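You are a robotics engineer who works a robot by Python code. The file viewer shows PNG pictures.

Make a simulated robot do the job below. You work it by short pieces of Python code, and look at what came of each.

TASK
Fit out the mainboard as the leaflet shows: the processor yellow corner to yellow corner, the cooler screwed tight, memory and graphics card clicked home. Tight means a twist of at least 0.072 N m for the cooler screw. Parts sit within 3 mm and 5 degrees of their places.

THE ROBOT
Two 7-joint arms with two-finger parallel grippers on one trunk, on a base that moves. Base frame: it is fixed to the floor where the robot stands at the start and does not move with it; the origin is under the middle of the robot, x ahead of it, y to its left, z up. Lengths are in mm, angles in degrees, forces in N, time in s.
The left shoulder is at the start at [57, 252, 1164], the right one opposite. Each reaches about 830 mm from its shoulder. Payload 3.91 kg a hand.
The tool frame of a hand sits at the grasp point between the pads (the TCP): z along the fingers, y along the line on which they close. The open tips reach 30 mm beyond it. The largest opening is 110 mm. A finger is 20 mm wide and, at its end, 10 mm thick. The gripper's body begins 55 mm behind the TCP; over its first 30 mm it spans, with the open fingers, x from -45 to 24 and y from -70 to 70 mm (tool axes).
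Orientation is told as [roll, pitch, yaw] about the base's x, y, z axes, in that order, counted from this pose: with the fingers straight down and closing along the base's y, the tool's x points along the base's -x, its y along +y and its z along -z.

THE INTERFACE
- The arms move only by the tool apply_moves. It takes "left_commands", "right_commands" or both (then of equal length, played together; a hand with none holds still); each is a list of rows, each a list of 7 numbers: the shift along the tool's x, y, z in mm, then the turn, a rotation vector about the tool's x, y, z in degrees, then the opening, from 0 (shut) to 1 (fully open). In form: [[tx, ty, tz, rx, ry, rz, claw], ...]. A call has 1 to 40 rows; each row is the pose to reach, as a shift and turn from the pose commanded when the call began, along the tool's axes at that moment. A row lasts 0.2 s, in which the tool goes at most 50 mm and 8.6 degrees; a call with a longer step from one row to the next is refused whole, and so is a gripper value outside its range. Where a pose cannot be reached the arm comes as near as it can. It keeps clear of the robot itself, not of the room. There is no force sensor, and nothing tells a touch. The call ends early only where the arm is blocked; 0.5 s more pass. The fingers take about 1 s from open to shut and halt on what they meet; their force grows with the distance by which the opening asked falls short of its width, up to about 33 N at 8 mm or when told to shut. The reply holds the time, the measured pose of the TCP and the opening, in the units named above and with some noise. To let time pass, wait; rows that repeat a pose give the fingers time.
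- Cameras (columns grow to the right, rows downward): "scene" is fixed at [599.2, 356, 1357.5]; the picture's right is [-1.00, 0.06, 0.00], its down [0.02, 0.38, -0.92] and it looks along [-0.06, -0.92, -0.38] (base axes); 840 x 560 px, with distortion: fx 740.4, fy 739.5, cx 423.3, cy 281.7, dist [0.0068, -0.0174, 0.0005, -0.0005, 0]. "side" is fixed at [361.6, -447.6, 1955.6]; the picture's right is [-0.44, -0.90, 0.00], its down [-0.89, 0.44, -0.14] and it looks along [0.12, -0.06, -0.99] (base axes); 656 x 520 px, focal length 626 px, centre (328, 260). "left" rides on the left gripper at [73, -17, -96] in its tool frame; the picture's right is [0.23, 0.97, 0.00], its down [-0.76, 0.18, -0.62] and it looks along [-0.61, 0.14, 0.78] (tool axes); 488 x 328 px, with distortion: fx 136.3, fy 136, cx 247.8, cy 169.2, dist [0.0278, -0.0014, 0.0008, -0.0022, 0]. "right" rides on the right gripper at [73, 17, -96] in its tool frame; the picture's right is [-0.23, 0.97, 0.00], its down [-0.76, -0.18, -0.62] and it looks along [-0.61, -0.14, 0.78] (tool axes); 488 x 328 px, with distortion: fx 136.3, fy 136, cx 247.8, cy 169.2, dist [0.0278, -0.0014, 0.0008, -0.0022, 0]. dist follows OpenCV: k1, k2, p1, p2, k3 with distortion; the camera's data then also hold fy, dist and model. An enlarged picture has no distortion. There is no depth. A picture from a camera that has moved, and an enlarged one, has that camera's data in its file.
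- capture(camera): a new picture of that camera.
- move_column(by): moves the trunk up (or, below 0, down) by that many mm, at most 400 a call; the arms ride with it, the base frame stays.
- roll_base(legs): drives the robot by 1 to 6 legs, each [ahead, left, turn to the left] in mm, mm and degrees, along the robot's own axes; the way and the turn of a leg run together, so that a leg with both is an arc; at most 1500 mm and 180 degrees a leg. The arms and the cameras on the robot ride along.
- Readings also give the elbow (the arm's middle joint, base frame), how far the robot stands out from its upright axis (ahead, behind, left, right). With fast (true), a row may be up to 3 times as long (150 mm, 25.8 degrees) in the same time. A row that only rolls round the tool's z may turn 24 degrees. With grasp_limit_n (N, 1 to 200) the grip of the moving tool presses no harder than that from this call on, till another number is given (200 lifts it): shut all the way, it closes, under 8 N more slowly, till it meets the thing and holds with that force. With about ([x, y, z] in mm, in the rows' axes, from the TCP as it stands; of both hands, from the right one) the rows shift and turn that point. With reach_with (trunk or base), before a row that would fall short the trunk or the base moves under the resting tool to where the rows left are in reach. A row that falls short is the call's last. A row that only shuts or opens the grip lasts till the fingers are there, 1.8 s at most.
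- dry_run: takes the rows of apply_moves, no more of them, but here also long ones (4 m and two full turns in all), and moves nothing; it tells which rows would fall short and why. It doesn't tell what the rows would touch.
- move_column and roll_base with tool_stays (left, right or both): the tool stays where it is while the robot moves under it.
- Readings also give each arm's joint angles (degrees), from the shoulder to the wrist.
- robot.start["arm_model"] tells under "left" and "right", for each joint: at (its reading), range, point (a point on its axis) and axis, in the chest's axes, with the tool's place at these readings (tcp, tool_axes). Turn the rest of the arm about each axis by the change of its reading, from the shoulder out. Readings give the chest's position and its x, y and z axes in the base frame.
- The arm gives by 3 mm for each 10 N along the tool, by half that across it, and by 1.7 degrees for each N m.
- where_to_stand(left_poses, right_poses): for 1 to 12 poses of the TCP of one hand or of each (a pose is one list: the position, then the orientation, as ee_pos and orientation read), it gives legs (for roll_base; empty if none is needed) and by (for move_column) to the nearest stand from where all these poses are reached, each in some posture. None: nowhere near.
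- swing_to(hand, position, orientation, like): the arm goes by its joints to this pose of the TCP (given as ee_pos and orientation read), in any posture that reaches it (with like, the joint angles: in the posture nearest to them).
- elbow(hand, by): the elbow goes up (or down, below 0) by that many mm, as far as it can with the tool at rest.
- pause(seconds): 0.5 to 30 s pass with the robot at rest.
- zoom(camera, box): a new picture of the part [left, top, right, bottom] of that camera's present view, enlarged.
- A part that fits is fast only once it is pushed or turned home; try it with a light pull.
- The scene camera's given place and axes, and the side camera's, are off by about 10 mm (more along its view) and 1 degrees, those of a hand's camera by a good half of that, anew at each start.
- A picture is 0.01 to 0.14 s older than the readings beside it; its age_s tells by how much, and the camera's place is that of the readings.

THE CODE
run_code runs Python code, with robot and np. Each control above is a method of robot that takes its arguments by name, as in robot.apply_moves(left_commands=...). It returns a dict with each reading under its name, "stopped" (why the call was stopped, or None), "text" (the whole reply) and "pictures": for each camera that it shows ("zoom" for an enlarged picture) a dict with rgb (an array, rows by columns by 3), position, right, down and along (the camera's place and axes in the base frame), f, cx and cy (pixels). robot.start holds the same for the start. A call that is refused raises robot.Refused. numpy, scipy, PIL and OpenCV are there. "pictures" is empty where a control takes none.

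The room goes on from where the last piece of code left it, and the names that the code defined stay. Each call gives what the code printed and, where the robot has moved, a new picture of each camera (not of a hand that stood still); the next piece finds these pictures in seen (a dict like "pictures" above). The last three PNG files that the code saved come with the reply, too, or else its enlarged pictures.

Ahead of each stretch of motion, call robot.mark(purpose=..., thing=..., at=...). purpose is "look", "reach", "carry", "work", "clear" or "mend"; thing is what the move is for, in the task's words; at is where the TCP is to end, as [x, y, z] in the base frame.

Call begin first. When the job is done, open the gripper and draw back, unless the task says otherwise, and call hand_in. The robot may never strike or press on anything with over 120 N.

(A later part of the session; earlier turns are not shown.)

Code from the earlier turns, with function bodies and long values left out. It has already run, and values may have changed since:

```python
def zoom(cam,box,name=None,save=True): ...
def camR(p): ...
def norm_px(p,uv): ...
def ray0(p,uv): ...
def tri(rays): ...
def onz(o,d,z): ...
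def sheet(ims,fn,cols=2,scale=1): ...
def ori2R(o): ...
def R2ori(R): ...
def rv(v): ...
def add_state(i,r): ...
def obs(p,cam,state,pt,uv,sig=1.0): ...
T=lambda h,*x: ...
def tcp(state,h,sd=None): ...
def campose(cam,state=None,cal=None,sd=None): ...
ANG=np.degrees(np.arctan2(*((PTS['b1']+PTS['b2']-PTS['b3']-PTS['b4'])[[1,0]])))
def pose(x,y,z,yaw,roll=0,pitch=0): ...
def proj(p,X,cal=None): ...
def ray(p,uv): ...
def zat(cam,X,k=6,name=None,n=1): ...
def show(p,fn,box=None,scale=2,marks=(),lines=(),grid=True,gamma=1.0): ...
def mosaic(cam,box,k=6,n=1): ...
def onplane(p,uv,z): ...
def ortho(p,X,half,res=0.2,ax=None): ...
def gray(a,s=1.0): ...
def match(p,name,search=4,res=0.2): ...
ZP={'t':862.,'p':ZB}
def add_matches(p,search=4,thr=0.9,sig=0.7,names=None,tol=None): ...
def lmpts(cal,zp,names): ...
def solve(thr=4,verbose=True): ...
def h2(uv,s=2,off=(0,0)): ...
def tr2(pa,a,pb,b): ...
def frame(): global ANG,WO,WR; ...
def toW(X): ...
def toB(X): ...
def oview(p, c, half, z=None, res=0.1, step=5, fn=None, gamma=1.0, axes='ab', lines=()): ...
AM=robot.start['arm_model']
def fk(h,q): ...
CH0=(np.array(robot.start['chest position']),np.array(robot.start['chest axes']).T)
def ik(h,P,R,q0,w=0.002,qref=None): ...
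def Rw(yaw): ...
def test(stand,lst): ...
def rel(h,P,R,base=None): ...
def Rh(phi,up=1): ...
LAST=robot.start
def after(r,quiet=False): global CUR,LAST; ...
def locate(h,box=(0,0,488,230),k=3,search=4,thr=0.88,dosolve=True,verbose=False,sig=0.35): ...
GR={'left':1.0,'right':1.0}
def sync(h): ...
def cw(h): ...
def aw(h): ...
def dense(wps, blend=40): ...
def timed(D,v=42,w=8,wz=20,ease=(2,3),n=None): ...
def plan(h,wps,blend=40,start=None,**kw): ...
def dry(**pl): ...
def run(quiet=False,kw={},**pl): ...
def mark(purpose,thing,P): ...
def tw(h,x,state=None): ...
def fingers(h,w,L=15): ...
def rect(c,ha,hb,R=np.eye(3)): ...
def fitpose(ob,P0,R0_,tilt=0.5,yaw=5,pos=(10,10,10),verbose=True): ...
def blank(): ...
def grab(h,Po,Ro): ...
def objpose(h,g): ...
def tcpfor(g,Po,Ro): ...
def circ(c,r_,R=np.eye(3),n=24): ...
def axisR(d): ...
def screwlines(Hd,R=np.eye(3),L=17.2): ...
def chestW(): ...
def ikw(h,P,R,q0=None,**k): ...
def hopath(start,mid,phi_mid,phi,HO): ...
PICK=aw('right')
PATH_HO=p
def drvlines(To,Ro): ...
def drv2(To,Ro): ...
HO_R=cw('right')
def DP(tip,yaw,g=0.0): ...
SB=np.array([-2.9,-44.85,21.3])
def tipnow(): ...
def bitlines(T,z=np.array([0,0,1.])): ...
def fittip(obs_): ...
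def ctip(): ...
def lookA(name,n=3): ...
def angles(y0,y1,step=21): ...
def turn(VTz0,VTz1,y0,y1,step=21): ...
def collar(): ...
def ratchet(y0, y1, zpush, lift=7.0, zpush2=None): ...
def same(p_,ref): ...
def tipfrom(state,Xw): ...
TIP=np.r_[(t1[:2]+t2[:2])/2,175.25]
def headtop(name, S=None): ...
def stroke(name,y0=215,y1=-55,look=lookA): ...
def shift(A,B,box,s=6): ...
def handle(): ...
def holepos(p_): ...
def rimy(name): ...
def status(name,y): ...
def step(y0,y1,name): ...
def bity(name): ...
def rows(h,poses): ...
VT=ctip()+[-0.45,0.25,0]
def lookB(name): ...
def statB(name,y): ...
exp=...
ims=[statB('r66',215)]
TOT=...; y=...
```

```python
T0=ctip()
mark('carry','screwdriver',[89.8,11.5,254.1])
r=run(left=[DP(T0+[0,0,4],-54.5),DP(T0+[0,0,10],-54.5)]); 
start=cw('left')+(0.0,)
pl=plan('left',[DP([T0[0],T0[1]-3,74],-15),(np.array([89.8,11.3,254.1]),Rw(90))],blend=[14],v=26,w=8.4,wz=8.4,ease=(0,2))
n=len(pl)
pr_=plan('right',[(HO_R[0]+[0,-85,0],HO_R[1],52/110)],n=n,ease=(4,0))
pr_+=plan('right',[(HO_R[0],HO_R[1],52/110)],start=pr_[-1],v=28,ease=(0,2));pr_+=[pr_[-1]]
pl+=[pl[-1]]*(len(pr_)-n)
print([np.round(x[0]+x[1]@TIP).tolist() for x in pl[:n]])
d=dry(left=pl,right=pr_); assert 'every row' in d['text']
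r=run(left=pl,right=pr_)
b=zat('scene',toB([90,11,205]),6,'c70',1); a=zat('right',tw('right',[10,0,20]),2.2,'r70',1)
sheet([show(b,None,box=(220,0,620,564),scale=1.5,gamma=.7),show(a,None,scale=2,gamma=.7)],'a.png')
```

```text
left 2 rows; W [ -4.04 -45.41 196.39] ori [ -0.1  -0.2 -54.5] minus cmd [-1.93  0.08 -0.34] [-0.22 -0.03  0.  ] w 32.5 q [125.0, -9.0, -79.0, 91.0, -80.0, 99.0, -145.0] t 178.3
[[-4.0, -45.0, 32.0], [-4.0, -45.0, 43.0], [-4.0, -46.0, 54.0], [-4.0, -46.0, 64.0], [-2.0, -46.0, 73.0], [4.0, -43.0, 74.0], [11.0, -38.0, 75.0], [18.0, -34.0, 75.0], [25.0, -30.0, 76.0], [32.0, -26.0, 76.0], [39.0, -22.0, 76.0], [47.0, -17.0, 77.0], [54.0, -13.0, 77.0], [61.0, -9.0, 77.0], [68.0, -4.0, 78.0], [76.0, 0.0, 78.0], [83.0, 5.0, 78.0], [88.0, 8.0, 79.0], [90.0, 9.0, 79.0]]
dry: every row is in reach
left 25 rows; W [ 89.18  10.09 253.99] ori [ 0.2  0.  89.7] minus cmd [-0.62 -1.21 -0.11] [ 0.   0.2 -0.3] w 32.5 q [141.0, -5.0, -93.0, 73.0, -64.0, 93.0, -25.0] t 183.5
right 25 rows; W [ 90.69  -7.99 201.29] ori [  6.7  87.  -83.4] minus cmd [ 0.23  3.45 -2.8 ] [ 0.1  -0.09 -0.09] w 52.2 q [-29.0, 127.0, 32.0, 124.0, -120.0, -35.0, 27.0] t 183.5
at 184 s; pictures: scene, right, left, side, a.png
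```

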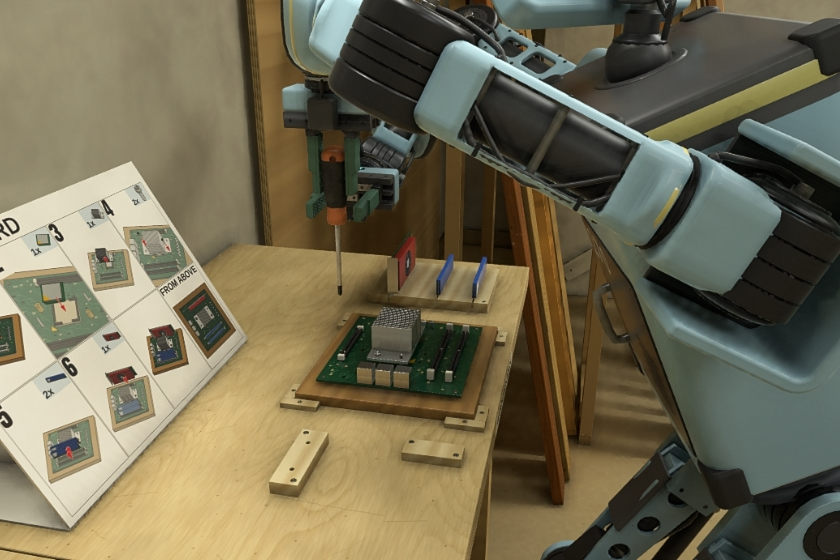

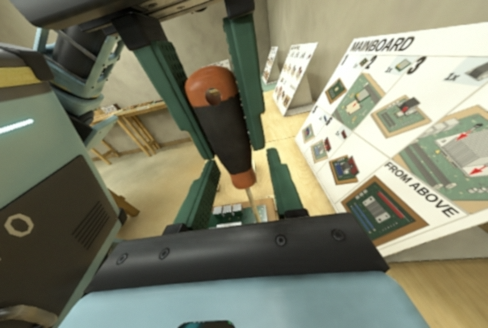

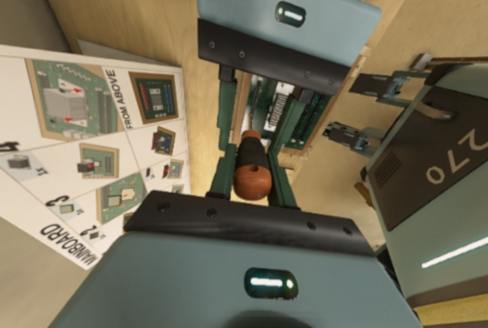

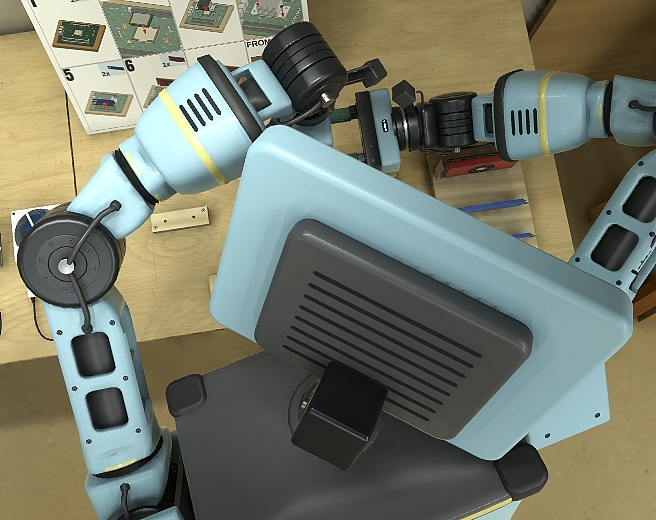

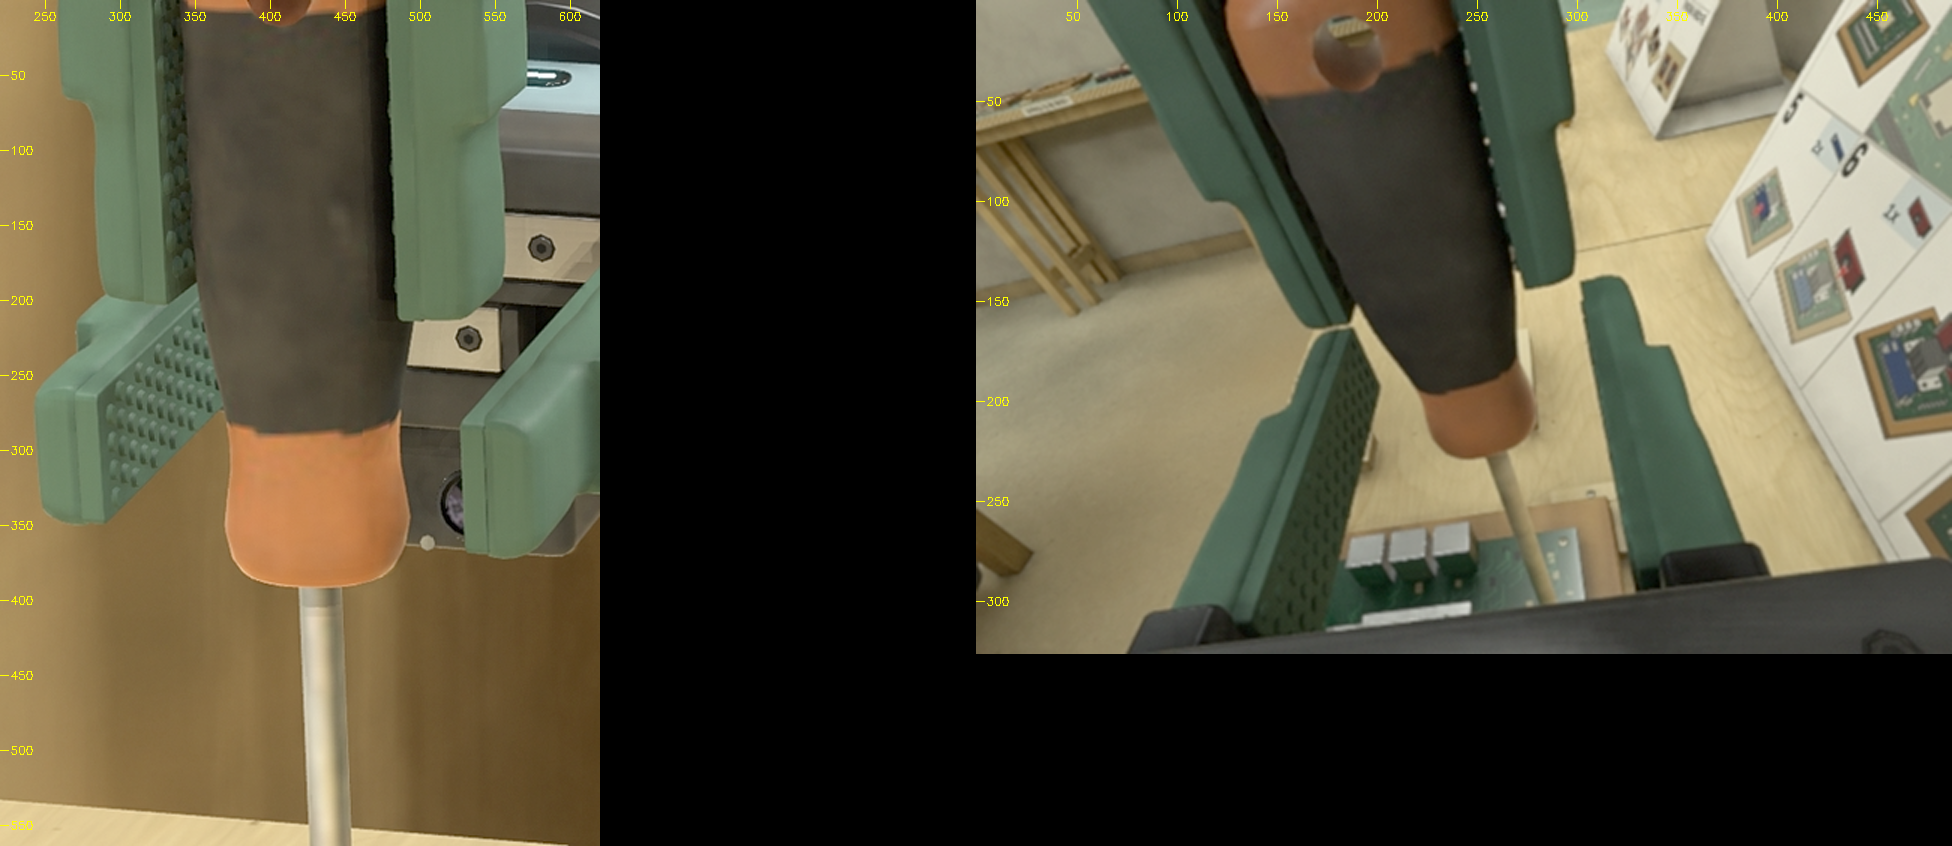

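```python
import inspect
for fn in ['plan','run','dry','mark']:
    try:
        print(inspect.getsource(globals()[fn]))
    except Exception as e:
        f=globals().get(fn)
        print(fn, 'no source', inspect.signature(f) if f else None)
print(type(PATH_HO),len(PATH_HO))
for x in PATH_HO: print(np.round(x[0],1), np.round(R2ori(x[1]),1), x[2:])
print('PICK',PICK); print('HO_R',HO_R); print(cw('right'),cw('left'),GR)
```

```text
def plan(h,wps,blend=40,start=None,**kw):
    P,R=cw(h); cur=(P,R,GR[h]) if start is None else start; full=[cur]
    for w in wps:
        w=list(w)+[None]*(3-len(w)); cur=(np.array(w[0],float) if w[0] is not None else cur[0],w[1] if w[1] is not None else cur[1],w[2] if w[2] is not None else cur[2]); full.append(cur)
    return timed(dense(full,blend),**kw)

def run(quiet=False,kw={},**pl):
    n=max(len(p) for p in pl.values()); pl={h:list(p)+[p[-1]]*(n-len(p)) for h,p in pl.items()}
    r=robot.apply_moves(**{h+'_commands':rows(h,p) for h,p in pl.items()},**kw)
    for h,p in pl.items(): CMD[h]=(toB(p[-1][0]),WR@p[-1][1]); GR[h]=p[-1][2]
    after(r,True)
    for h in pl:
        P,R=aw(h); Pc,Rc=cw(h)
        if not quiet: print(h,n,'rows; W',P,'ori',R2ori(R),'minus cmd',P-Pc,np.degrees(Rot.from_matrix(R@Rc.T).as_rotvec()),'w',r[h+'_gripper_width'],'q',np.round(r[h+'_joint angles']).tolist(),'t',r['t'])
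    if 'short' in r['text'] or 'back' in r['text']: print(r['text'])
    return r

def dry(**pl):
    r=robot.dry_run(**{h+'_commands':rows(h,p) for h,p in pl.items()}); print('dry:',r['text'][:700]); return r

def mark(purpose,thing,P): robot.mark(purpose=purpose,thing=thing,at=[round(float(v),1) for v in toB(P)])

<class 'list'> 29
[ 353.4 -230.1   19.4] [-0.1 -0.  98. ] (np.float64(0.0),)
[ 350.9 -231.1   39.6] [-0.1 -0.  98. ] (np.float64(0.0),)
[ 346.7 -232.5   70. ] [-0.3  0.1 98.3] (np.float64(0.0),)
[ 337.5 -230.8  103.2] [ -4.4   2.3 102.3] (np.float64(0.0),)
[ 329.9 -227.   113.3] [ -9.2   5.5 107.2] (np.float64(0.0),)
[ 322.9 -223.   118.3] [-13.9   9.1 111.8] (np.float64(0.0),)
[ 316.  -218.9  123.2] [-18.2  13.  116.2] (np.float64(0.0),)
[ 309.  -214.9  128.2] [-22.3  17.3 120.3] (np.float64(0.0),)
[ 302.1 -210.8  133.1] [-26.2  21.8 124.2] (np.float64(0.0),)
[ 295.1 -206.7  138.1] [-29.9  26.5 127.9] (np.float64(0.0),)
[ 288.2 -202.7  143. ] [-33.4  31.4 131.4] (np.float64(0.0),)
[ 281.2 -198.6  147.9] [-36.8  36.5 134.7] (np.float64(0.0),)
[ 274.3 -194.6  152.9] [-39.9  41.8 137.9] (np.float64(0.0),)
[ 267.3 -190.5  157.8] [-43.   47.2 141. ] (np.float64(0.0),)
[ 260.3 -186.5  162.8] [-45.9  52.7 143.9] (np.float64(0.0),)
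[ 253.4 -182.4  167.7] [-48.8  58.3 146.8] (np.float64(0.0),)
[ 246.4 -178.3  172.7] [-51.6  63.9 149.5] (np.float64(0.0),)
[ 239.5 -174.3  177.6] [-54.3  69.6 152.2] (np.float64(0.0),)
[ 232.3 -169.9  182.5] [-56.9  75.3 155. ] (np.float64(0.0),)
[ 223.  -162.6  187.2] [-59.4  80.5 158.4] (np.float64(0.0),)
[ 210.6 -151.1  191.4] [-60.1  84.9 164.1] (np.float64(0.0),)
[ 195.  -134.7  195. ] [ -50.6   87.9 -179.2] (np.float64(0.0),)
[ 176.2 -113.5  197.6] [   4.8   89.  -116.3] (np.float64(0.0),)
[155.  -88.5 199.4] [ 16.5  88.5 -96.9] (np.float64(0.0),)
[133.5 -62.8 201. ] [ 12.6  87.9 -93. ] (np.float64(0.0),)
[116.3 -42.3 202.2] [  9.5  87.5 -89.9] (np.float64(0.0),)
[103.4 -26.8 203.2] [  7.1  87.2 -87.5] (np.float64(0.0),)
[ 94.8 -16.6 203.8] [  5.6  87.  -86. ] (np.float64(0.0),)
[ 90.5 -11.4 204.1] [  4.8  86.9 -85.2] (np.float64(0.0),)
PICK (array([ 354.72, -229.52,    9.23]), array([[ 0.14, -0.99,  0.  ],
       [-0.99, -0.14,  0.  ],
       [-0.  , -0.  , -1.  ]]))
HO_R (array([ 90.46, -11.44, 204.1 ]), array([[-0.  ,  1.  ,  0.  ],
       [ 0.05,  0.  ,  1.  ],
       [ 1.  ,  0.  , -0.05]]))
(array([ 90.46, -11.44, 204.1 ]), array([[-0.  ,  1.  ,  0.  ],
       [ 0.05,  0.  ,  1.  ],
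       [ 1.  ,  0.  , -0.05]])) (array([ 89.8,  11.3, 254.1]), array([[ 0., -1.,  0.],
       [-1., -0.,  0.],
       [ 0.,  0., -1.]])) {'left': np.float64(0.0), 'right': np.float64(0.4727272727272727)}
at 184 s; pictures: none, as the robot has not moved
```

```python
P,R=cw('right')
mark('reach','screwdriver',P)
r=run(right=[(P,R,0.0)],kw=dict(grasp_limit_n=200))
print(r['left_gripper_width'],r['right_gripper_width'], aw('left')[0])
```

```text
right 1 rows; W [ 88.48  -9.63 202.99] ori [  6.8  87.1 -83.2] minus cmd [-1.98  1.81 -1.1 ] [ 0.2  -0.08  0.01] w 26.7 q [-29.0, 127.0, 32.0, 124.0, -120.0, -35.0, 27.0] t 184.3
32.5 26.7 [ 89.21  10.   253.89]
at 184 s; pictures: scene, right, side
```

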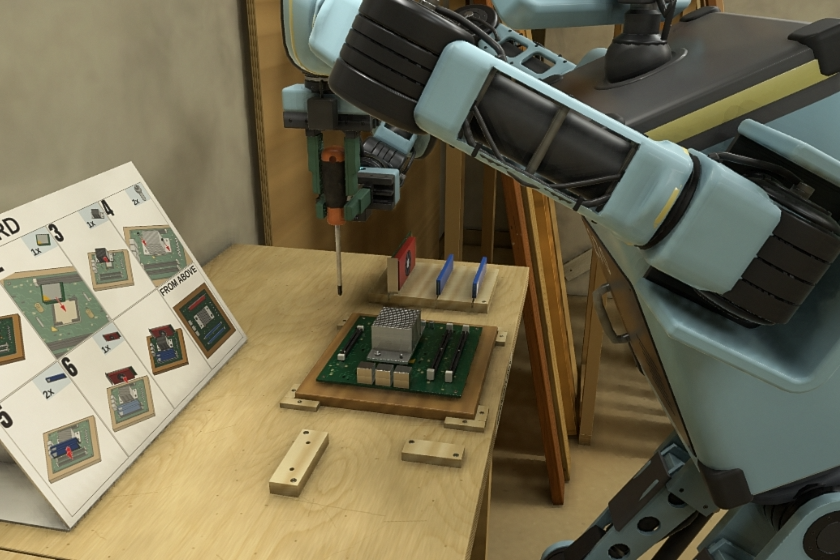

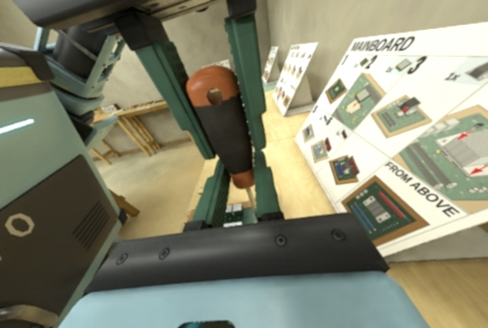

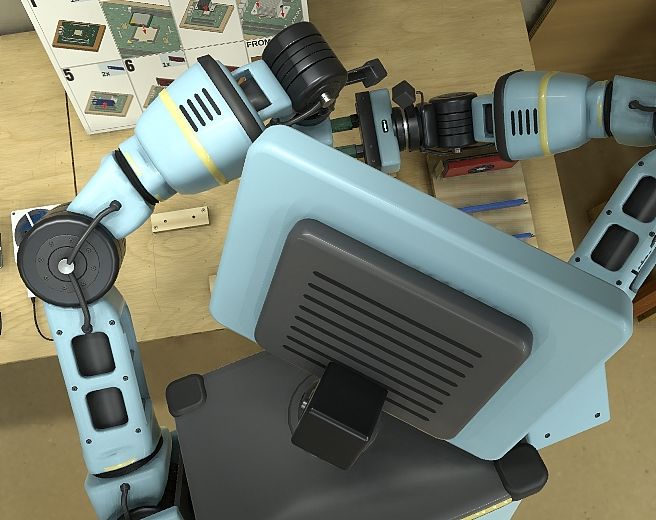

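```python
g52=52/110
PL=cw('left')[0]
pl=plan('left',[((89.5,11,345),Rw(90),g52),((0,290,335),Rw(40),g52)],blend=30,start=(PL,Rw(90),g52))
print(len(pl)); 
for x in pl: print(np.round(x[0]),np.round(R2ori(x[1])))
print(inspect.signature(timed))
hov=PICK[0]+[0,0,22]
pr=plan('right',[((215,-160,195),Rh(45),0),(PICK[0]+[-12,-5,95],PICK[1],0),(hov,PICK[1],0)],blend=40)
print(len(pr))
for x in pr: print(np.round(x[0]),np.round(R2ori(x[1])))
dry(left=pl); dry(right=pr+[(PICK[0]+[0,0,-1],PICK[1],0)])
print(ikw('left',(0,290,335),Rw(40)))
```

```text
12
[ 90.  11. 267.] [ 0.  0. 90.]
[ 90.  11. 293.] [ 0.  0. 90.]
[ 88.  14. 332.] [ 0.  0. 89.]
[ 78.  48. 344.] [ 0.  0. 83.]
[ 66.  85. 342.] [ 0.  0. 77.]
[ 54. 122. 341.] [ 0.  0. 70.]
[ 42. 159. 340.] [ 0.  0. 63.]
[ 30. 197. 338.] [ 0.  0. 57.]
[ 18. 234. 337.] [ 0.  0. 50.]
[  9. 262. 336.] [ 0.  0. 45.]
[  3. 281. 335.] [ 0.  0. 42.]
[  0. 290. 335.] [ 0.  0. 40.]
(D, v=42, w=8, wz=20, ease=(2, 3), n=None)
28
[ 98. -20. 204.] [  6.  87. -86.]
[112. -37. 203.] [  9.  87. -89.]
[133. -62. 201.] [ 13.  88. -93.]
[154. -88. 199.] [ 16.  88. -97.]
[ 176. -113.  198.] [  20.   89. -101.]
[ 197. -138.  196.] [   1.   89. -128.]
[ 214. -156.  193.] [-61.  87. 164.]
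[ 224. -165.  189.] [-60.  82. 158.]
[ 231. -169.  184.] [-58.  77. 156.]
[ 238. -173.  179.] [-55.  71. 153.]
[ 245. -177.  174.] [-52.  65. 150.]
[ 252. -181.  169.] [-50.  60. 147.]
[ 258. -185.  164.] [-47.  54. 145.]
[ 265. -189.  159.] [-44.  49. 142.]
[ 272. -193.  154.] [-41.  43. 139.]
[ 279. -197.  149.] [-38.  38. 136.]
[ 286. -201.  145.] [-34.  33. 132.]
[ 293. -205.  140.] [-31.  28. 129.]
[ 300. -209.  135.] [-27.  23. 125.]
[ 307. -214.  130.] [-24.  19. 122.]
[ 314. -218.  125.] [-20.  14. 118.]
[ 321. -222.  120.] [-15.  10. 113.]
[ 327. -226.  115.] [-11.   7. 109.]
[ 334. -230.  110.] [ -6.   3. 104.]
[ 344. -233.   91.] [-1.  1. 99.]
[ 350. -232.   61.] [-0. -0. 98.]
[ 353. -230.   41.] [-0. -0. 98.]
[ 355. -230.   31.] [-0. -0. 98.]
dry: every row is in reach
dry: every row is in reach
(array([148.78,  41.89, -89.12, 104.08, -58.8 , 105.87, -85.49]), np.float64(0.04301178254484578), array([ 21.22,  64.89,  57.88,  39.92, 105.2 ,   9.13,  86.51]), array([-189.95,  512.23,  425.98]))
at 184 s; pictures: scene, side
```

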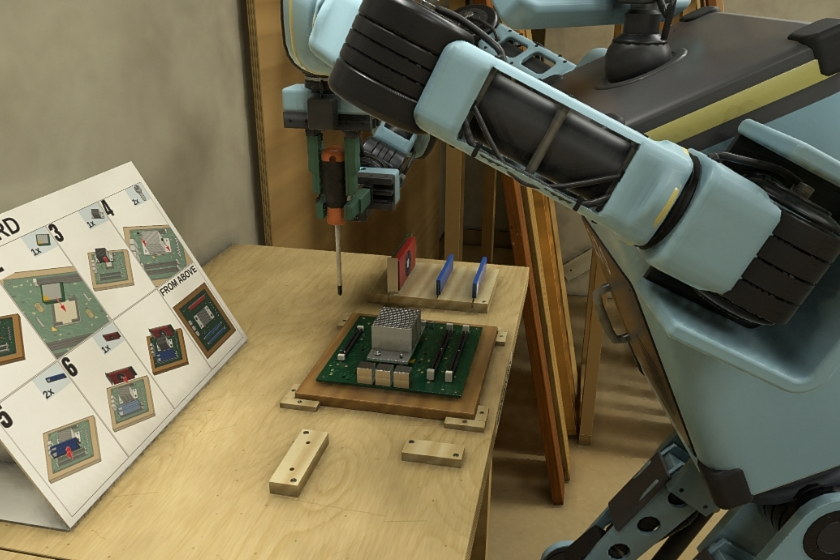

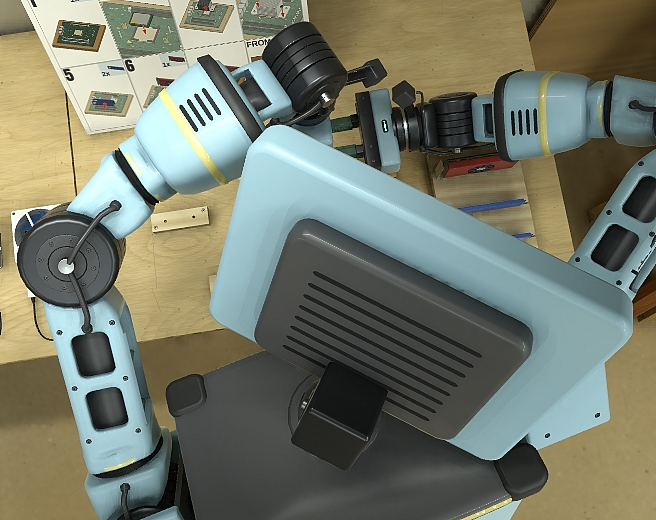

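```python
mark('clear','screwdriver',(0,290,335))
r=run(left=[(PL,Rw(90),g52)],quiet=True); print(r['left_gripper_width'],r['right_gripper_width'])
assert r['right_gripper_width']>24 and r['left_gripper_width']>48
mark('carry','screwdriver',PICK[0])
P,R=cw('right')
r=run(left=pl,right=[(P,R,0.)]*3+pr)
```

```text
51.7 26.7
left 31 rows; W [ -0.36 286.04 336.09] ori [-0.1 -0.2 40.2] minus cmd [-0.36 -3.96  1.09] [ 0.05 -0.22  0.2 ] w 51.7 q [149.0, 41.0, -88.0, 104.0, -59.0, 107.0, -85.0] t 191.6
right 31 rows; W [ 355.19 -229.6    31.39] ori [-0.2  0.1 97.9] minus cmd [ 0.47 -0.08  0.17] [-0.11 -0.15 -0.14] w 26.5 q [-61.0, 147.0, 65.0, 46.0, 108.0, -77.0, -76.0] t 191.6
at 192 s; pictures: scene, right, left, side
```

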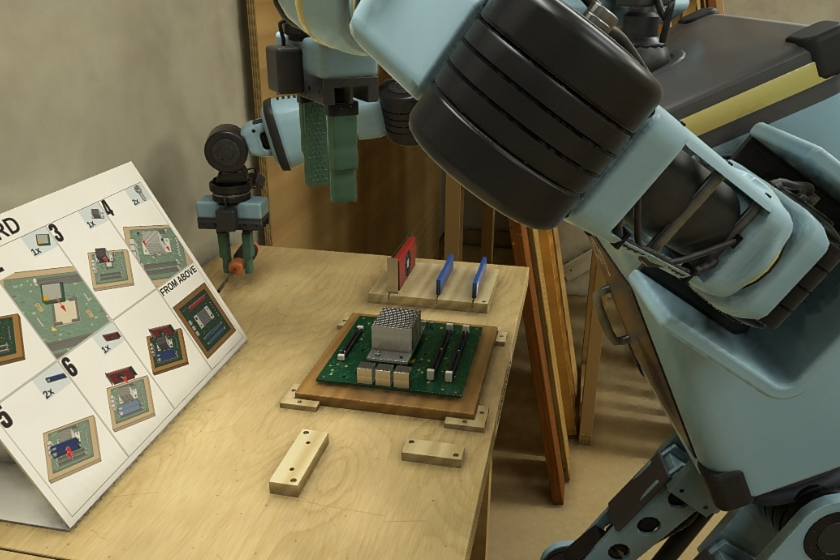

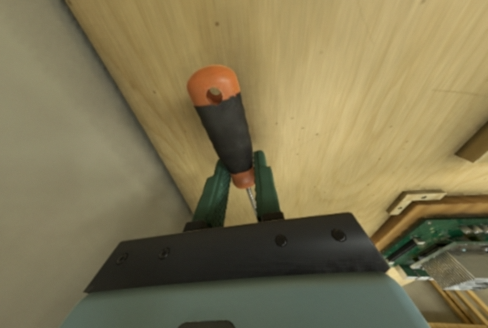

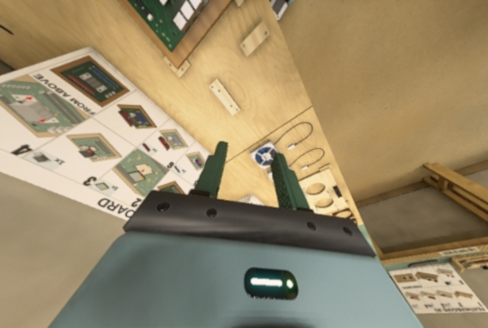

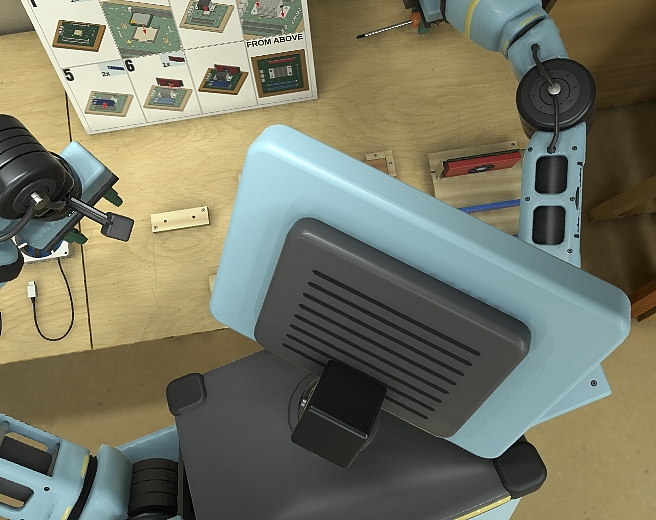

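```python
tip0=np.array([338.6,-107.8,-18.8]);end0=np.array([366.5,-312,-7.8])
p1=zat('scene',toB([350,-200,10]),6,'c_sd'); p2=zat('side',toB([345,-170,10]),6,'s_sd')
L=[toB(np.array([tip0+[0,0,22],end0+[0,0,22]]))]
a=show(p1,None,scale=1,lines=L+fingers('right',27)); b=show(p2,None,scale=1,lines=L)
sheet([a,b],'a.png')
```

```text
at 192 s; pictures: a.png
```

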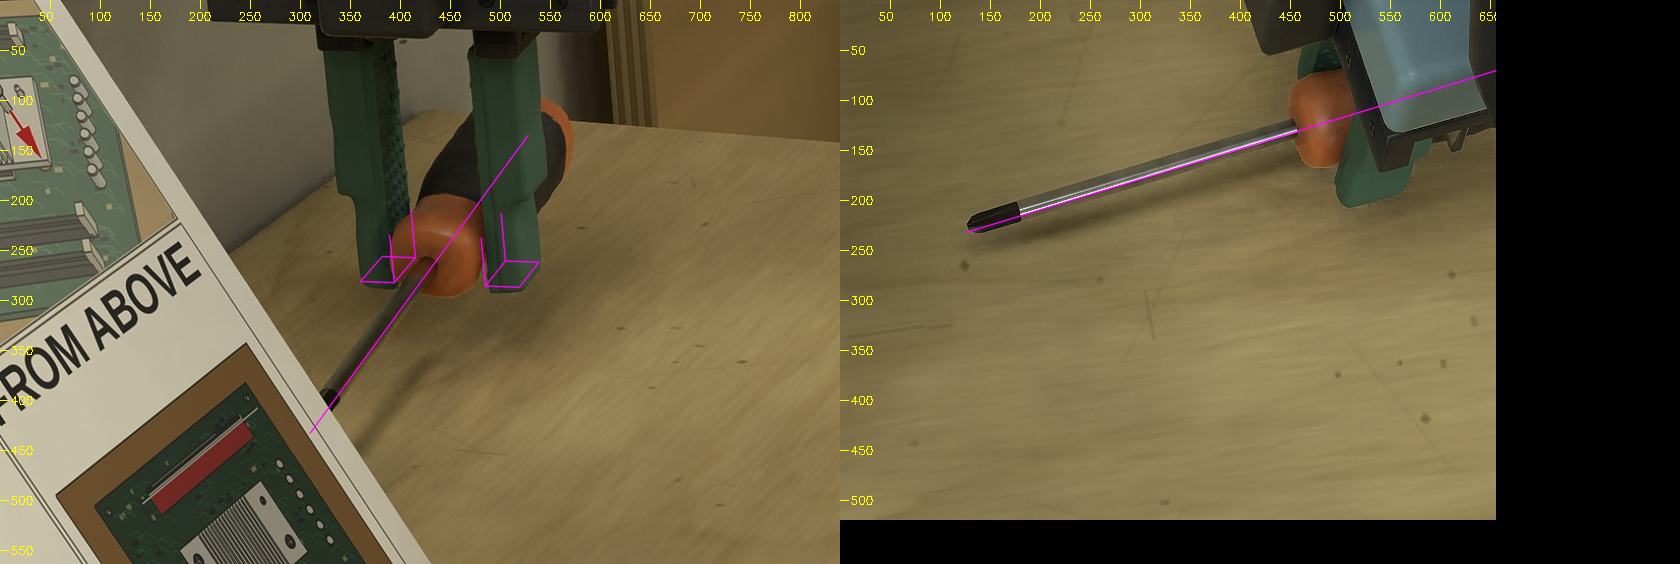

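```python
print(CH0, LAST['chest position'],chestW())
print(AM['right']['range'])
lst=[('ram1','right',(-65,-279,40),Rw(90)),('ram1up','right',(-65,-279,110),Rw(90)),('ram2-90','right',(-5,-279,40),Rw(-90)),('ram2 0','right',(-30,-140,110),Rw(0)),('slot74','right',(-74,0,45),Rw(90)),('slot50','right',(-50,0,110),Rw(90)),('gpu','right',(70,-283,70),Rw(90)),('gpuup','right',(70,-283,130),Rw(90)),('gpuslot','right',(72,0,70),Rw(90))]
for st in [(-435,30,0),(-470,20,0),(-470,-60,0),(-440,0,12),(-480,-15,12)]:
    print(st); test(st,lst)
```

```text
(array([  39.3,   -0.1, 1171.5]), array([[ 0.91,  0.  ,  0.41],
       [ 0.  ,  1.  ,  0.  ],
       [-0.41,  0.  ,  0.91]])) [232.6, -417.3, 1163.9] (array([-327.35,   19.55,  280.39]), array([[ 0.89, -0.21,  0.41],
       [ 0.19,  0.98,  0.09],
       [-0.42,  0.  ,  0.91]]))
[[-66.0, 170.0], [-23.0, 147.0], [-147.0, 147.0], [2.0, 144.0], [-164.0, 164.0], [-115.0, 115.0], [-172.0, 172.0]]
(-435, 30, 0)
ram1       r err 0.0 [-26. 120.  33. 131.  91. -62. -29.] elbow [-222. -502.  375.]
ram1up     r err 0.0 [-16. 118.  36. 132. 102. -71. -33.] elbow [-249. -508.  397.]
ram2-90    r err 0.0 [-33. 126.  39. 118.  97. -61. 144.] elbow [-188. -481.  375.]
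ram2 0     r err 0.1 [-39. 139.  63. 123. 103. -72.  76.] elbow [-130. -418.  390.]
slot74     r err 0.0 [ 116.   19. -100.  119.   87.  -81.    9.] elbow [ -54. -304.  284.]
slot50     r err 0.0 [123.  20. -96. 115.  97. -84.   4.] elbow [ -58. -307.  329.]
gpu        r err 0.0 [-39. 131.  49. 101. 104. -68. -47.] elbow [-159. -459.  370.]
gpuup      r err 0.0 [-33. 130.  52. 101. 108. -75. -48.] elbow [-172. -461.  390.]
gpuslot    r err 0.0 [116.  16. -96.  88.  92. -84. -18.] elbow [ -49. -283.  289.]
(-470, 20, 0)
ram1       r err 0.0 [-32. 124.  39. 124.  94. -62. -31.] elbow [-231. -496.  374.]
ram1up     r err 0.0 [-23. 122.  42. 125. 103. -70. -35.] elbow [-255. -503.  396.]
ram2-90    r err 0.0 [-38. 130.  44. 111. 100. -62. 141.] elbow [-200. -474.  370.]
ram2 0     r err 0.1 [-42. 143.  65. 115. 103. -73.  72.] elbow [-150. -412.  382.]
slot74     r err 0.0 [115.  18. -99. 111.  88. -81.   3.] elbow [ -86. -305.  282.]
slot50     r err 0.0 [123.  18. -96. 107.  97. -84.  -2.] elbow [ -90. -305.  326.]
gpu        r err 0.1 [-44. 135.  53.  93. 106. -69. -50.] elbow [-171. -448.  360.]
gpuup      r err 0.0 [-38. 135.  56.  92. 109. -76. -51.] elbow [-182. -451.  382.]
gpuslot    r err 0.0 [115.  11. -95.  77.  92. -85. -24.] elbow [ -80. -267.  284.]
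(-470, -60, 0)
ram1       r err 0.0 [-42. 135.  51. 124.  93. -64. -18.] elbow [-177. -533.  365.]
ram1up     r err 0.0 [-34. 133.  56. 125. 103. -71. -21.] elbow [-198. -541.  396.]
ram2-90    r err 0.1 [-45. 139.  54. 111.  98. -64. 153.] elbow [-158. -514.  359.]
ram2 0     r err 0.0 [122.  27. -96. 109.  96. -85.  81.] elbow [-106. -438.  322.]
slot74     r err 0.0 [114.   4. -98.  99.  89. -82.   5.] elbow [ -78. -306.  278.]
slot50     r err 0.0 [122.   4. -95.  95.  98. -85.  -0.] elbow [ -81. -306.  323.]
gpu        r err 0.1 [-48. 143.  61.  93. 104. -72. -39.] elbow [-139. -491.  351.]
gpuup      r err 0.1 [-43. 142.  64.  93. 108. -78. -41.] elbow [-149. -494.  376.]
gpuslot    r err 0.0 [114.  -3. -94.  63.  92. -87. -24.] elbow [ -81. -267.  277.]
(-440, 0, 12)
ram1       r err 0.1 [ -3. 108.   8. 140.  85. -65. -21.] elbow [-192. -527.  363.]
ram1up     r err 0.1 [ 16. 110.   5. 141. 100. -72. -26.] elbow [-221. -529.  392.]
ram2-90    r err 0.1 [-16. 113.  21. 128.  91. -63. 152.] elbow [-159. -507.  370.]
ram2 0     r err 0.0 [-30. 130.  53. 132. 102. -70.  85.] elbow [ -86. -426.  401.]
slot74     r err 0.0 [ 115.   28. -100.  125.   86.  -82.   19.] elbow [  -3. -297.  282.]
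slot50     r err 0.0 [123.  29. -96. 121.  96. -85.  13.] elbow [  -8. -305.  326.]
gpu        r err 0.0 [-23. 118.  33. 113. 101. -67. -39.] elbow [-132. -485.  377.]
gpuup      r err 0.0 [-16. 118.  34. 112. 107. -74. -41.] elbow [-147. -489.  394.]
gpuslot    r err 0.0 [116.  28. -96.  98.  91. -84.  -9.] elbow [  -3. -298.  289.]
(-480, -15, 12)
ram1       r err 0.0 [-17. 113.  22. 133.  89. -63. -22.] elbow [-197. -520.  370.]
ram1up     r err 0.0 [ -3. 113.  22. 134. 101. -72. -27.] elbow [-223. -528.  391.]
ram2-90    r err 0.0 [-24. 119.  29. 120.  96. -61. 149.] elbow [-168. -496.  377.]
ram2 0     r err 0.0 [-35. 134.  56. 123. 103. -71.  80.] elbow [-110. -423.  394.]
slot74     r err 0.0 [115.  26. -99. 116.  87. -82.  12.] elbow [ -42. -304.  280.]
slot50     r err 0.0 [123.  27. -96. 112.  96. -85.   6.] elbow [ -45. -308.  323.]
gpu        r err 0.0 [-31. 123.  40. 104. 104. -67. -42.] elbow [-143. -475.  374.]
gpuup      r err 0.0 [-25. 123.  42. 103. 108. -75. -44.] elbow [-157. -480.  392.]
gpuslot    r err 0.0 [116.  23. -96.  86.  92. -85. -16.] elbow [ -39. -287.  286.]
at 192 s; pictures: none, as the robot has not moved
```

```python
print(AM['right']['at'])
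def test2(stand,lst,q0,dz=0,verbose=True):
    a0,b0,hd=stand; Rb=rv([0,0,hd]); Pc=np.array([a0,b0,-ZP['p']+dz])+Rb@CH0[0]; Rc=Rb@CH0[1]
    u,s,vt=np.linalg.svd(Rc);Rc=u@vt
    q=np.array(q0,float); worst=0; mm=999
    for nm,h,P,R in lst:
        q,e,mg=ik(h,Rc.T@(np.array(P)-Pc),Rc.T@R,q)
        el=Pc+Rc@fk(h,q)[2][3]; worst=max(worst,e); mm=min(mm,mg.min())
        if verbose: print('%-10s %s err %.1f'%(nm,h[0],e),np.round(q),'elbow',np.round(el),'mg %.0f'%mg.min())
    return worst,mm
lst=[('ram1up','right',(-65,-279,110),Rw(90)),('ram1','right',(-65,-279,40),Rw(90)),('mid','right',(-60,-140,110),Rw(90)),('slot50u','right',(-50,0,110),Rw(90)),('slot74','right',(-74,0,45),Rw(90)),('ram2 0','right',(-30,-140,110),Rw(0)),('ram2-90','right',(-5,-279,40),Rw(-90)),('ram2 0','right',(-30,-140,110),Rw(0)),('gpu','right',(70,-283,70),Rw(90)),('gpuup','right',(70,-283,130),Rw(90)),('gpuslotu','right',(72,0,130),Rw(90)),('gpuslot','right',(72,0,70),Rw(90))]
qb1=[-26,120,33,131,91,-62,-29]
for st in [(-435,30,0),(-470,20,0),(-480,-15,12)]:
    print(st); test2(st,lst,qb1,dz=-8)
```

```text
[36.34, 113.81, 9.27, 114.0, 120.67, -99.31, 25.9]
(-435, 30, 0)
ram1up     r err 0.0 [-15. 118.  36. 131. 103. -72. -33.] elbow [-251. -508.  391.] mg 13
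ram1       r err 0.0 [-25. 120.  33. 131.  92. -63. -29.] elbow [-225. -503.  370.] mg 13
mid        r err 0.0 [-37. 138.  63. 129. 103. -72. -10.] elbow [-139. -424.  390.] mg 9
slot50u    r err 51.5 [-61. 147.  90. 124.  94. -80.   1.] elbow [ -83. -378.  295.] mg 0
slot74     r err 52.0 [-66. 147.  83. 127.  85. -74.   5.] elbow [ -82. -378.  268.] mg 0
ram2 0     r err 0.1 [-38. 139.  63. 123. 104. -72.  75.] elbow [-132. -419.  386.] mg 8
ram2-90    r err 0.0 [-32. 126.  39. 119.  98. -62. 144.] elbow [-191. -481.  371.] mg 21
ram2 0     r err 0.1 [-38. 139.  63. 123. 104. -72.  75.] elbow [-132. -419.  386.] mg 8
gpu        r err 0.0 [-38. 131.  49. 102. 105. -69. -47.] elbow [-161. -459.  365.] mg 16
gpuup      r err 0.0 [-32. 130.  52. 101. 109. -76. -48.] elbow [-174. -461.  385.] mg 17
gpuslotu   r err 73.2 [-60. 147.  90. 106.  94. -77. -17.] elbow [ -83. -378.  301.] mg 0
gpuslot    r err 72.9 [-66. 147.  87. 106.  88. -74. -16.] elbow [ -82. -378.  270.] mg 0
(-470, 20, 0)
ram1up     r err 0.0 [-22. 122.  43. 125. 104. -71. -35.] elbow [-257. -503.  391.] mg 19
ram1       r err 0.0 [-31. 124.  39. 124.  95. -63. -31.] elbow [-234. -497.  369.] mg 20
mid        r err 0.1 [-40. 141.  65. 122. 104. -73. -14.] elbow [-160. -420.  383.] mg 6
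slot50u    r err 62.1 [-62. 147.  90. 119.  93. -78.  -4.] elbow [-118. -388.  292.] mg 0
slot74     r err 61.1 [-66. 147.  83. 122.  85. -73.  -0.] elbow [-117. -388.  268.] mg 0
ram2 0     r err 0.1 [-41. 143.  65. 115. 104. -74.  71.] elbow [-152. -413.  378.] mg 4
ram2-90    r err 0.0 [-37. 130.  44. 111. 100. -63. 141.] elbow [-202. -474.  365.] mg 17
ram2 0     r err 0.1 [-41. 143.  65. 115. 104. -74.  71.] elbow [-152. -413.  378.] mg 4
gpu        r err 0.0 [-43. 135.  54.  93. 106. -70. -50.] elbow [-172. -449.  355.] mg 12
gpuup      r err 0.0 [-38. 135.  56.  92. 110. -77. -51.] elbow [-183. -451.  377.] mg 12
gpuslotu   r err 90.4 [-61. 147.  90. 102.  93. -74. -20.] elbow [-118. -388.  297.] mg 0
gpuslot    r err 90.2 [-66. 147.  87. 103.  88. -70. -20.] elbow [-117. -388.  270.] mg 0
(-480, -15, 12)
ram1up     r err 0.0 [ -1. 113.  22. 133. 102. -73. -27.] elbow [-226. -528.  386.] mg 11
ram1       r err 0.0 [-15. 113.  22. 133.  91. -64. -23.] elbow [-201. -522.  364.] mg 11
mid        r err 0.0 [-32. 133.  57. 129. 103. -71.  -5.] elbow [-117. -429.  393.] mg 14
slot50u    r err 23.5 [-61. 147.  90. 116.  94. -86.   5.] elbow [ -51. -341.  295.] mg 0
slot74     r err 25.3 [-66. 147.  83. 120.  86. -79.  10.] elbow [ -50. -341.  268.] mg 0
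ram2 0     r err 0.0 [-34. 133.  57. 123. 104. -72.  80.] elbow [-112. -424.  390.] mg 14
ram2-90    r err 0.0 [-23. 119.  28. 121.  97. -62. 149.] elbow [-171. -497.  372.] mg 23
ram2 0     r err 0.0 [-34. 133.  57. 123. 104. -72.  80.] elbow [-112. -424.  390.] mg 14
gpu        r err 0.0 [-30. 123.  40. 104. 105. -68. -42.] elbow [-145. -476.  369.] mg 24
gpuup      r err 0.0 [-24. 123.  42. 103. 109. -76. -44.] elbow [-158. -480.  387.] mg 24
gpuslotu   r err 39.6 [-60. 147.  90.  97.  94. -85. -14.] elbow [ -51. -341.  301.] mg 0
gpuslot    r err 38.9 [-66. 147.  88.  97.  89. -80. -14.] elbow [ -50. -341.  270.] mg 0
at 192 s; pictures: none, as the robot has not moved
```

```python
qb2=[130,50,-110,130,90,-70,-20]
for st in [(-435,30,0),(-470,20,0),(-470,-60,0),(-450,-30,8)]:
    print(st); test2(st,lst,qb2,dz=-8)
res=[]
for a0 in (-440,-470,-500):
  for b0 in (-60,-20,20,60,100):
    for hd in (12,18,24,30):
        res.append(((a0,b0,hd),test2((a0,b0,hd),lst,qb1,dz=-8,verbose=False)))
for x in res:
    if x[1][0]<1: print(x[0],np.round(x[1],1))
```

```text
(-435, 30, 0)
ram1up     r err 0.0 [117.  72. -87. 131.  94. -93. -30.] elbow [-245. -529.  279.] mg 13
ram1       r err 0.0 [104.  72. -87. 131.  83. -87. -30.] elbow [-246. -528.  250.] mg 13
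mid        r err 0.0 [123.  46. -95. 129.  96. -88.  -7.] elbow [-128. -441.  310.] mg 15
slot50u    r err 0.0 [124.  20. -95. 115.  98. -84.   4.] elbow [ -59. -307.  327.] mg 29
slot74     r err 0.0 [117.  19. -99. 119.  88. -81.   9.] elbow [ -54. -304.  283.] mg 25
ram2 0     r err 0.0 [123.  45. -95. 123.  96. -88.  78.] elbow [-122. -434.  310.] mg 21
ram2-90    r err 0.0 [106.  65. -88. 119.  85. -87. 144.] elbow [-209. -510.  250.] mg 25
ram2 0     r err 0.0 [123.  45. -95. 123.  96. -88.  78.] elbow [-122. -434.  310.] mg 21
gpu        r err 0.0 [114.  56. -92. 102.  90. -88. -44.] elbow [-166. -481.  271.] mg 27
gpuup      r err 0.0 [123.  56. -93. 101.  96. -93. -45.] elbow [-167. -480.  302.] mg 22
gpuslotu   r err 0.0 [124.  15. -95.  88. 100. -88. -18.] elbow [ -53. -282.  326.] mg 27
gpuslot    r err 0.0 [117.  16. -96.  88.  93. -85. -18.] elbow [ -49. -283.  287.] mg 30
(-470, 20, 0)
ram1up     r err 0.0 [119.  66. -90. 125.  94. -92. -32.] elbow [-251. -525.  285.] mg 19
ram1       r err 0.0 [107.  66. -90. 124.  84. -86. -32.] elbow [-251. -524.  252.] mg 20
mid        r err 0.0 [123.  43. -95. 122.  96. -87. -11.] elbow [-150. -435.  311.] mg 22
slot50u    r err 0.0 [124.  18. -96. 107.  98. -85.  -2.] elbow [ -90. -305.  323.] mg 30
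slot74     r err 0.0 [116.  18. -99. 111.  89. -82.   3.] elbow [ -87. -305.  280.] mg 33
ram2 0     r err 0.0 [123.  41. -95. 115.  96. -87.  74.] elbow [-144. -427.  310.] mg 28
ram2-90    r err 0.0 [108.  59. -90. 111.  85. -86. 142.] elbow [-217. -502.  252.] mg 29
ram2 0     r err 0.0 [123.  41. -95. 115.  96. -87.  74.] elbow [-144. -427.  310.] mg 28
gpu        r err 0.0 [115.  50. -93.  93.  90. -88. -47.] elbow [-176. -469.  273.] mg 27
gpuup      r err 0.0 [123.  50. -94.  92.  96. -92. -48.] elbow [-177. -467.  306.] mg 23
gpuslotu   r err 0.0 [123.  11. -95.  77.  99. -89. -25.] elbow [ -84. -267.  321.] mg 26
gpuslot    r err 0.0 [116.  11. -95.  77.  93. -86. -24.] elbow [ -80. -268.  282.] mg 29
(-470, -60, 0)
ram1up     r err 0.0 [122.  53. -94. 125.  95. -89. -19.] elbow [-191. -561.  300.] mg 19
ram1       r err 0.0 [112.  53. -95. 125.  85. -85. -18.] elbow [-189. -560.  259.] mg 19
mid        r err 0.0 [124.  28. -96. 115.  97. -85.  -4.] elbow [-109. -444.  321.] mg 29
slot50u    r err 0.0 [123.   4. -95.  94.  99. -85.  -0.] elbow [ -82. -306.  321.] mg 27
slot74     r err 0.0 [115.   4. -98.  99.  90. -82.   5.] elbow [ -78. -306.  276.] mg 27
ram2 0     r err 0.0 [123.  27. -96. 109.  97. -86.  81.] elbow [-107. -438.  319.] mg 29
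ram2-90    r err 0.0 [111.  48. -93. 111.  86. -85. 154.] elbow [-168. -540.  256.] mg 18
ram2 0     r err 0.0 [123.  27. -96. 109.  97. -86.  81.] elbow [-107. -438.  319.] mg 29
gpu        r err 0.0 [116.  41. -95.  93.  91. -86. -38.] elbow [-141. -507.  278.] mg 29
gpuup      r err 0.0 [123.  41. -95.  93.  97. -90. -38.] elbow [-143. -506.  314.] mg 25
gpuslotu   r err 0.0 [122.  -3. -93.  63.  98. -90. -25.] elbow [ -84. -266.  314.] mg 20
gpuslot    r err 0.0 [115.  -3. -94.  63.  92. -87. -24.] elbow [ -81. -268.  275.] mg 20
(-450, -30, 8)
ram1up     r err 0.1 [116.  73. -86. 136.  95. -94. -18.] elbow [-190. -560.  279.] mg 8
ram1       r err 0.1 [103.  73. -87. 136.  82. -87. -19.] elbow [-191. -560.  249.] mg 8
mid        r err 0.0 [123.  45. -95. 130.  96. -87.   2.] elbow [ -77. -448.  311.] mg 14
slot50u    r err 0.0 [124.  19. -96. 111.  98. -85.   9.] elbow [ -30. -307.  325.] mg 30
slot74     r err 0.0 [117.  18. -99. 115.  89. -81.  15.] elbow [ -25. -301.  282.] mg 29
ram2 0     r err 0.0 [123.  44. -95. 124.  96. -87.  87.] elbow [ -75. -445.  310.] mg 20
ram2-90    r err 0.1 [104.  67. -87. 124.  84. -87. 154.] elbow [-164. -543.  247.] mg 18
ram2 0     r err 0.0 [123.  44. -95. 124.  96. -87.  87.] elbow [ -75. -445.  310.] mg 20
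gpu        r err 0.0 [114.  60. -91. 107.  89. -88. -35.] elbow [-131. -517.  269.] mg 27
gpuup      r err 0.0 [122.  60. -92. 107.  95. -93. -35.] elbow [-132. -516.  299.] mg 22
gpuslotu   r err 0.0 [124.  16. -95.  86.  99. -88. -14.] elbow [ -29. -292.  324.] mg 27
gpuslot    r err 0.0 [117.  17. -96.  86.  93. -85. -13.] elbow [ -25. -292.  285.] mg 30
(-440, 20, 18) [0.1 0. ]
(-440, 60, 12) [0.1 3.7]
(-440, 100, 12) [0.1 3.3]
(-470, -20, 24) [0.1 0.2]
(-470, 20, 18) [0.1 2.7]
(-470, 20, 24) [0.1 0.9]
(-470, 60, 12) [0.1 0.2]
(-470, 60, 18) [0.1 4.7]
(-470, 60, 24) [0.1 0.1]
(-470, 100, 12) [0.1 9.3]
(-470, 100, 18) [0.1 4.6]
(-470, 100, 24) [0.1 0.5]
(-500, -60, 24) [0.2 0. ]
(-500, -60, 30) [0.1 1.3]
(-500, -20, 24) [0.1 4. ]
(-500, -20, 30) [0.1 2.7]
(-500, 20, 18) [0.1 1.3]
(-500, 20, 24) [0.1 6.8]
(-500, 20, 30) [0.1 2.2]
(-500, 60, 12) [0.2 0. ]
(-500, 60, 18) [0.1 6.6]
(-500, 60, 24) [0.1 6. ]
(-500, 60, 30) [0.1 1.9]
(-500, 100, 12) [0.1 3.5]
(-500, 100, 18) [ 0.  10.6]
(-500, 100, 24) [0.1 6.4]
(-500, 100, 30) [0.1 2.4]
at 192 s; pictures: none, as the robot has not moved
```

```python
Pd=PICK[0]+[0,0,-0.6]
mark('carry','screwdriver',Pd)
pr=plan('right',[(Pd,PICK[1],0)],v=10,ease=(1,2)); print(len(pr))
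r=run(right=pr)
assert aw('right')[0][2]<11.5
mark('clear','screwdriver',Pd)
r=run(right=[(Pd,PICK[1],g52)])
p1=zat('scene',toB([350,-200,0]),6,'c_sd'); p2=zat('side',toB([345,-170,0]),6,'s_sd')
L=[toB(np.array([tip0,end0]))]
a=show(p1,None,scale=1,lines=L); b=show(p2,None,scale=1,lines=L)
sheet([a,b],'a.png')
```

```text
4
right 4 rows; W [ 354.57 -228.64    8.89] ori [-0.2  0.1 97.9] minus cmd [-0.15  0.88  0.27] [-0.11 -0.15 -0.14] w 26.5 q [-64.0, 147.0, 68.0, 45.0, 106.0, -76.0, -76.0] t 192.8
right 1 rows; W [ 354.61 -228.42    8.79] ori [-0.2  0.1 97.9] minus cmd [-0.12  1.1   0.17] [-0.11 -0.15 -0.14] w 52.5 q [-64.0, 147.0, 68.0, 45.0, 106.0, -76.0, -76.0] t 193.7
at 194 s; pictures: scene, right, side, a.png
```

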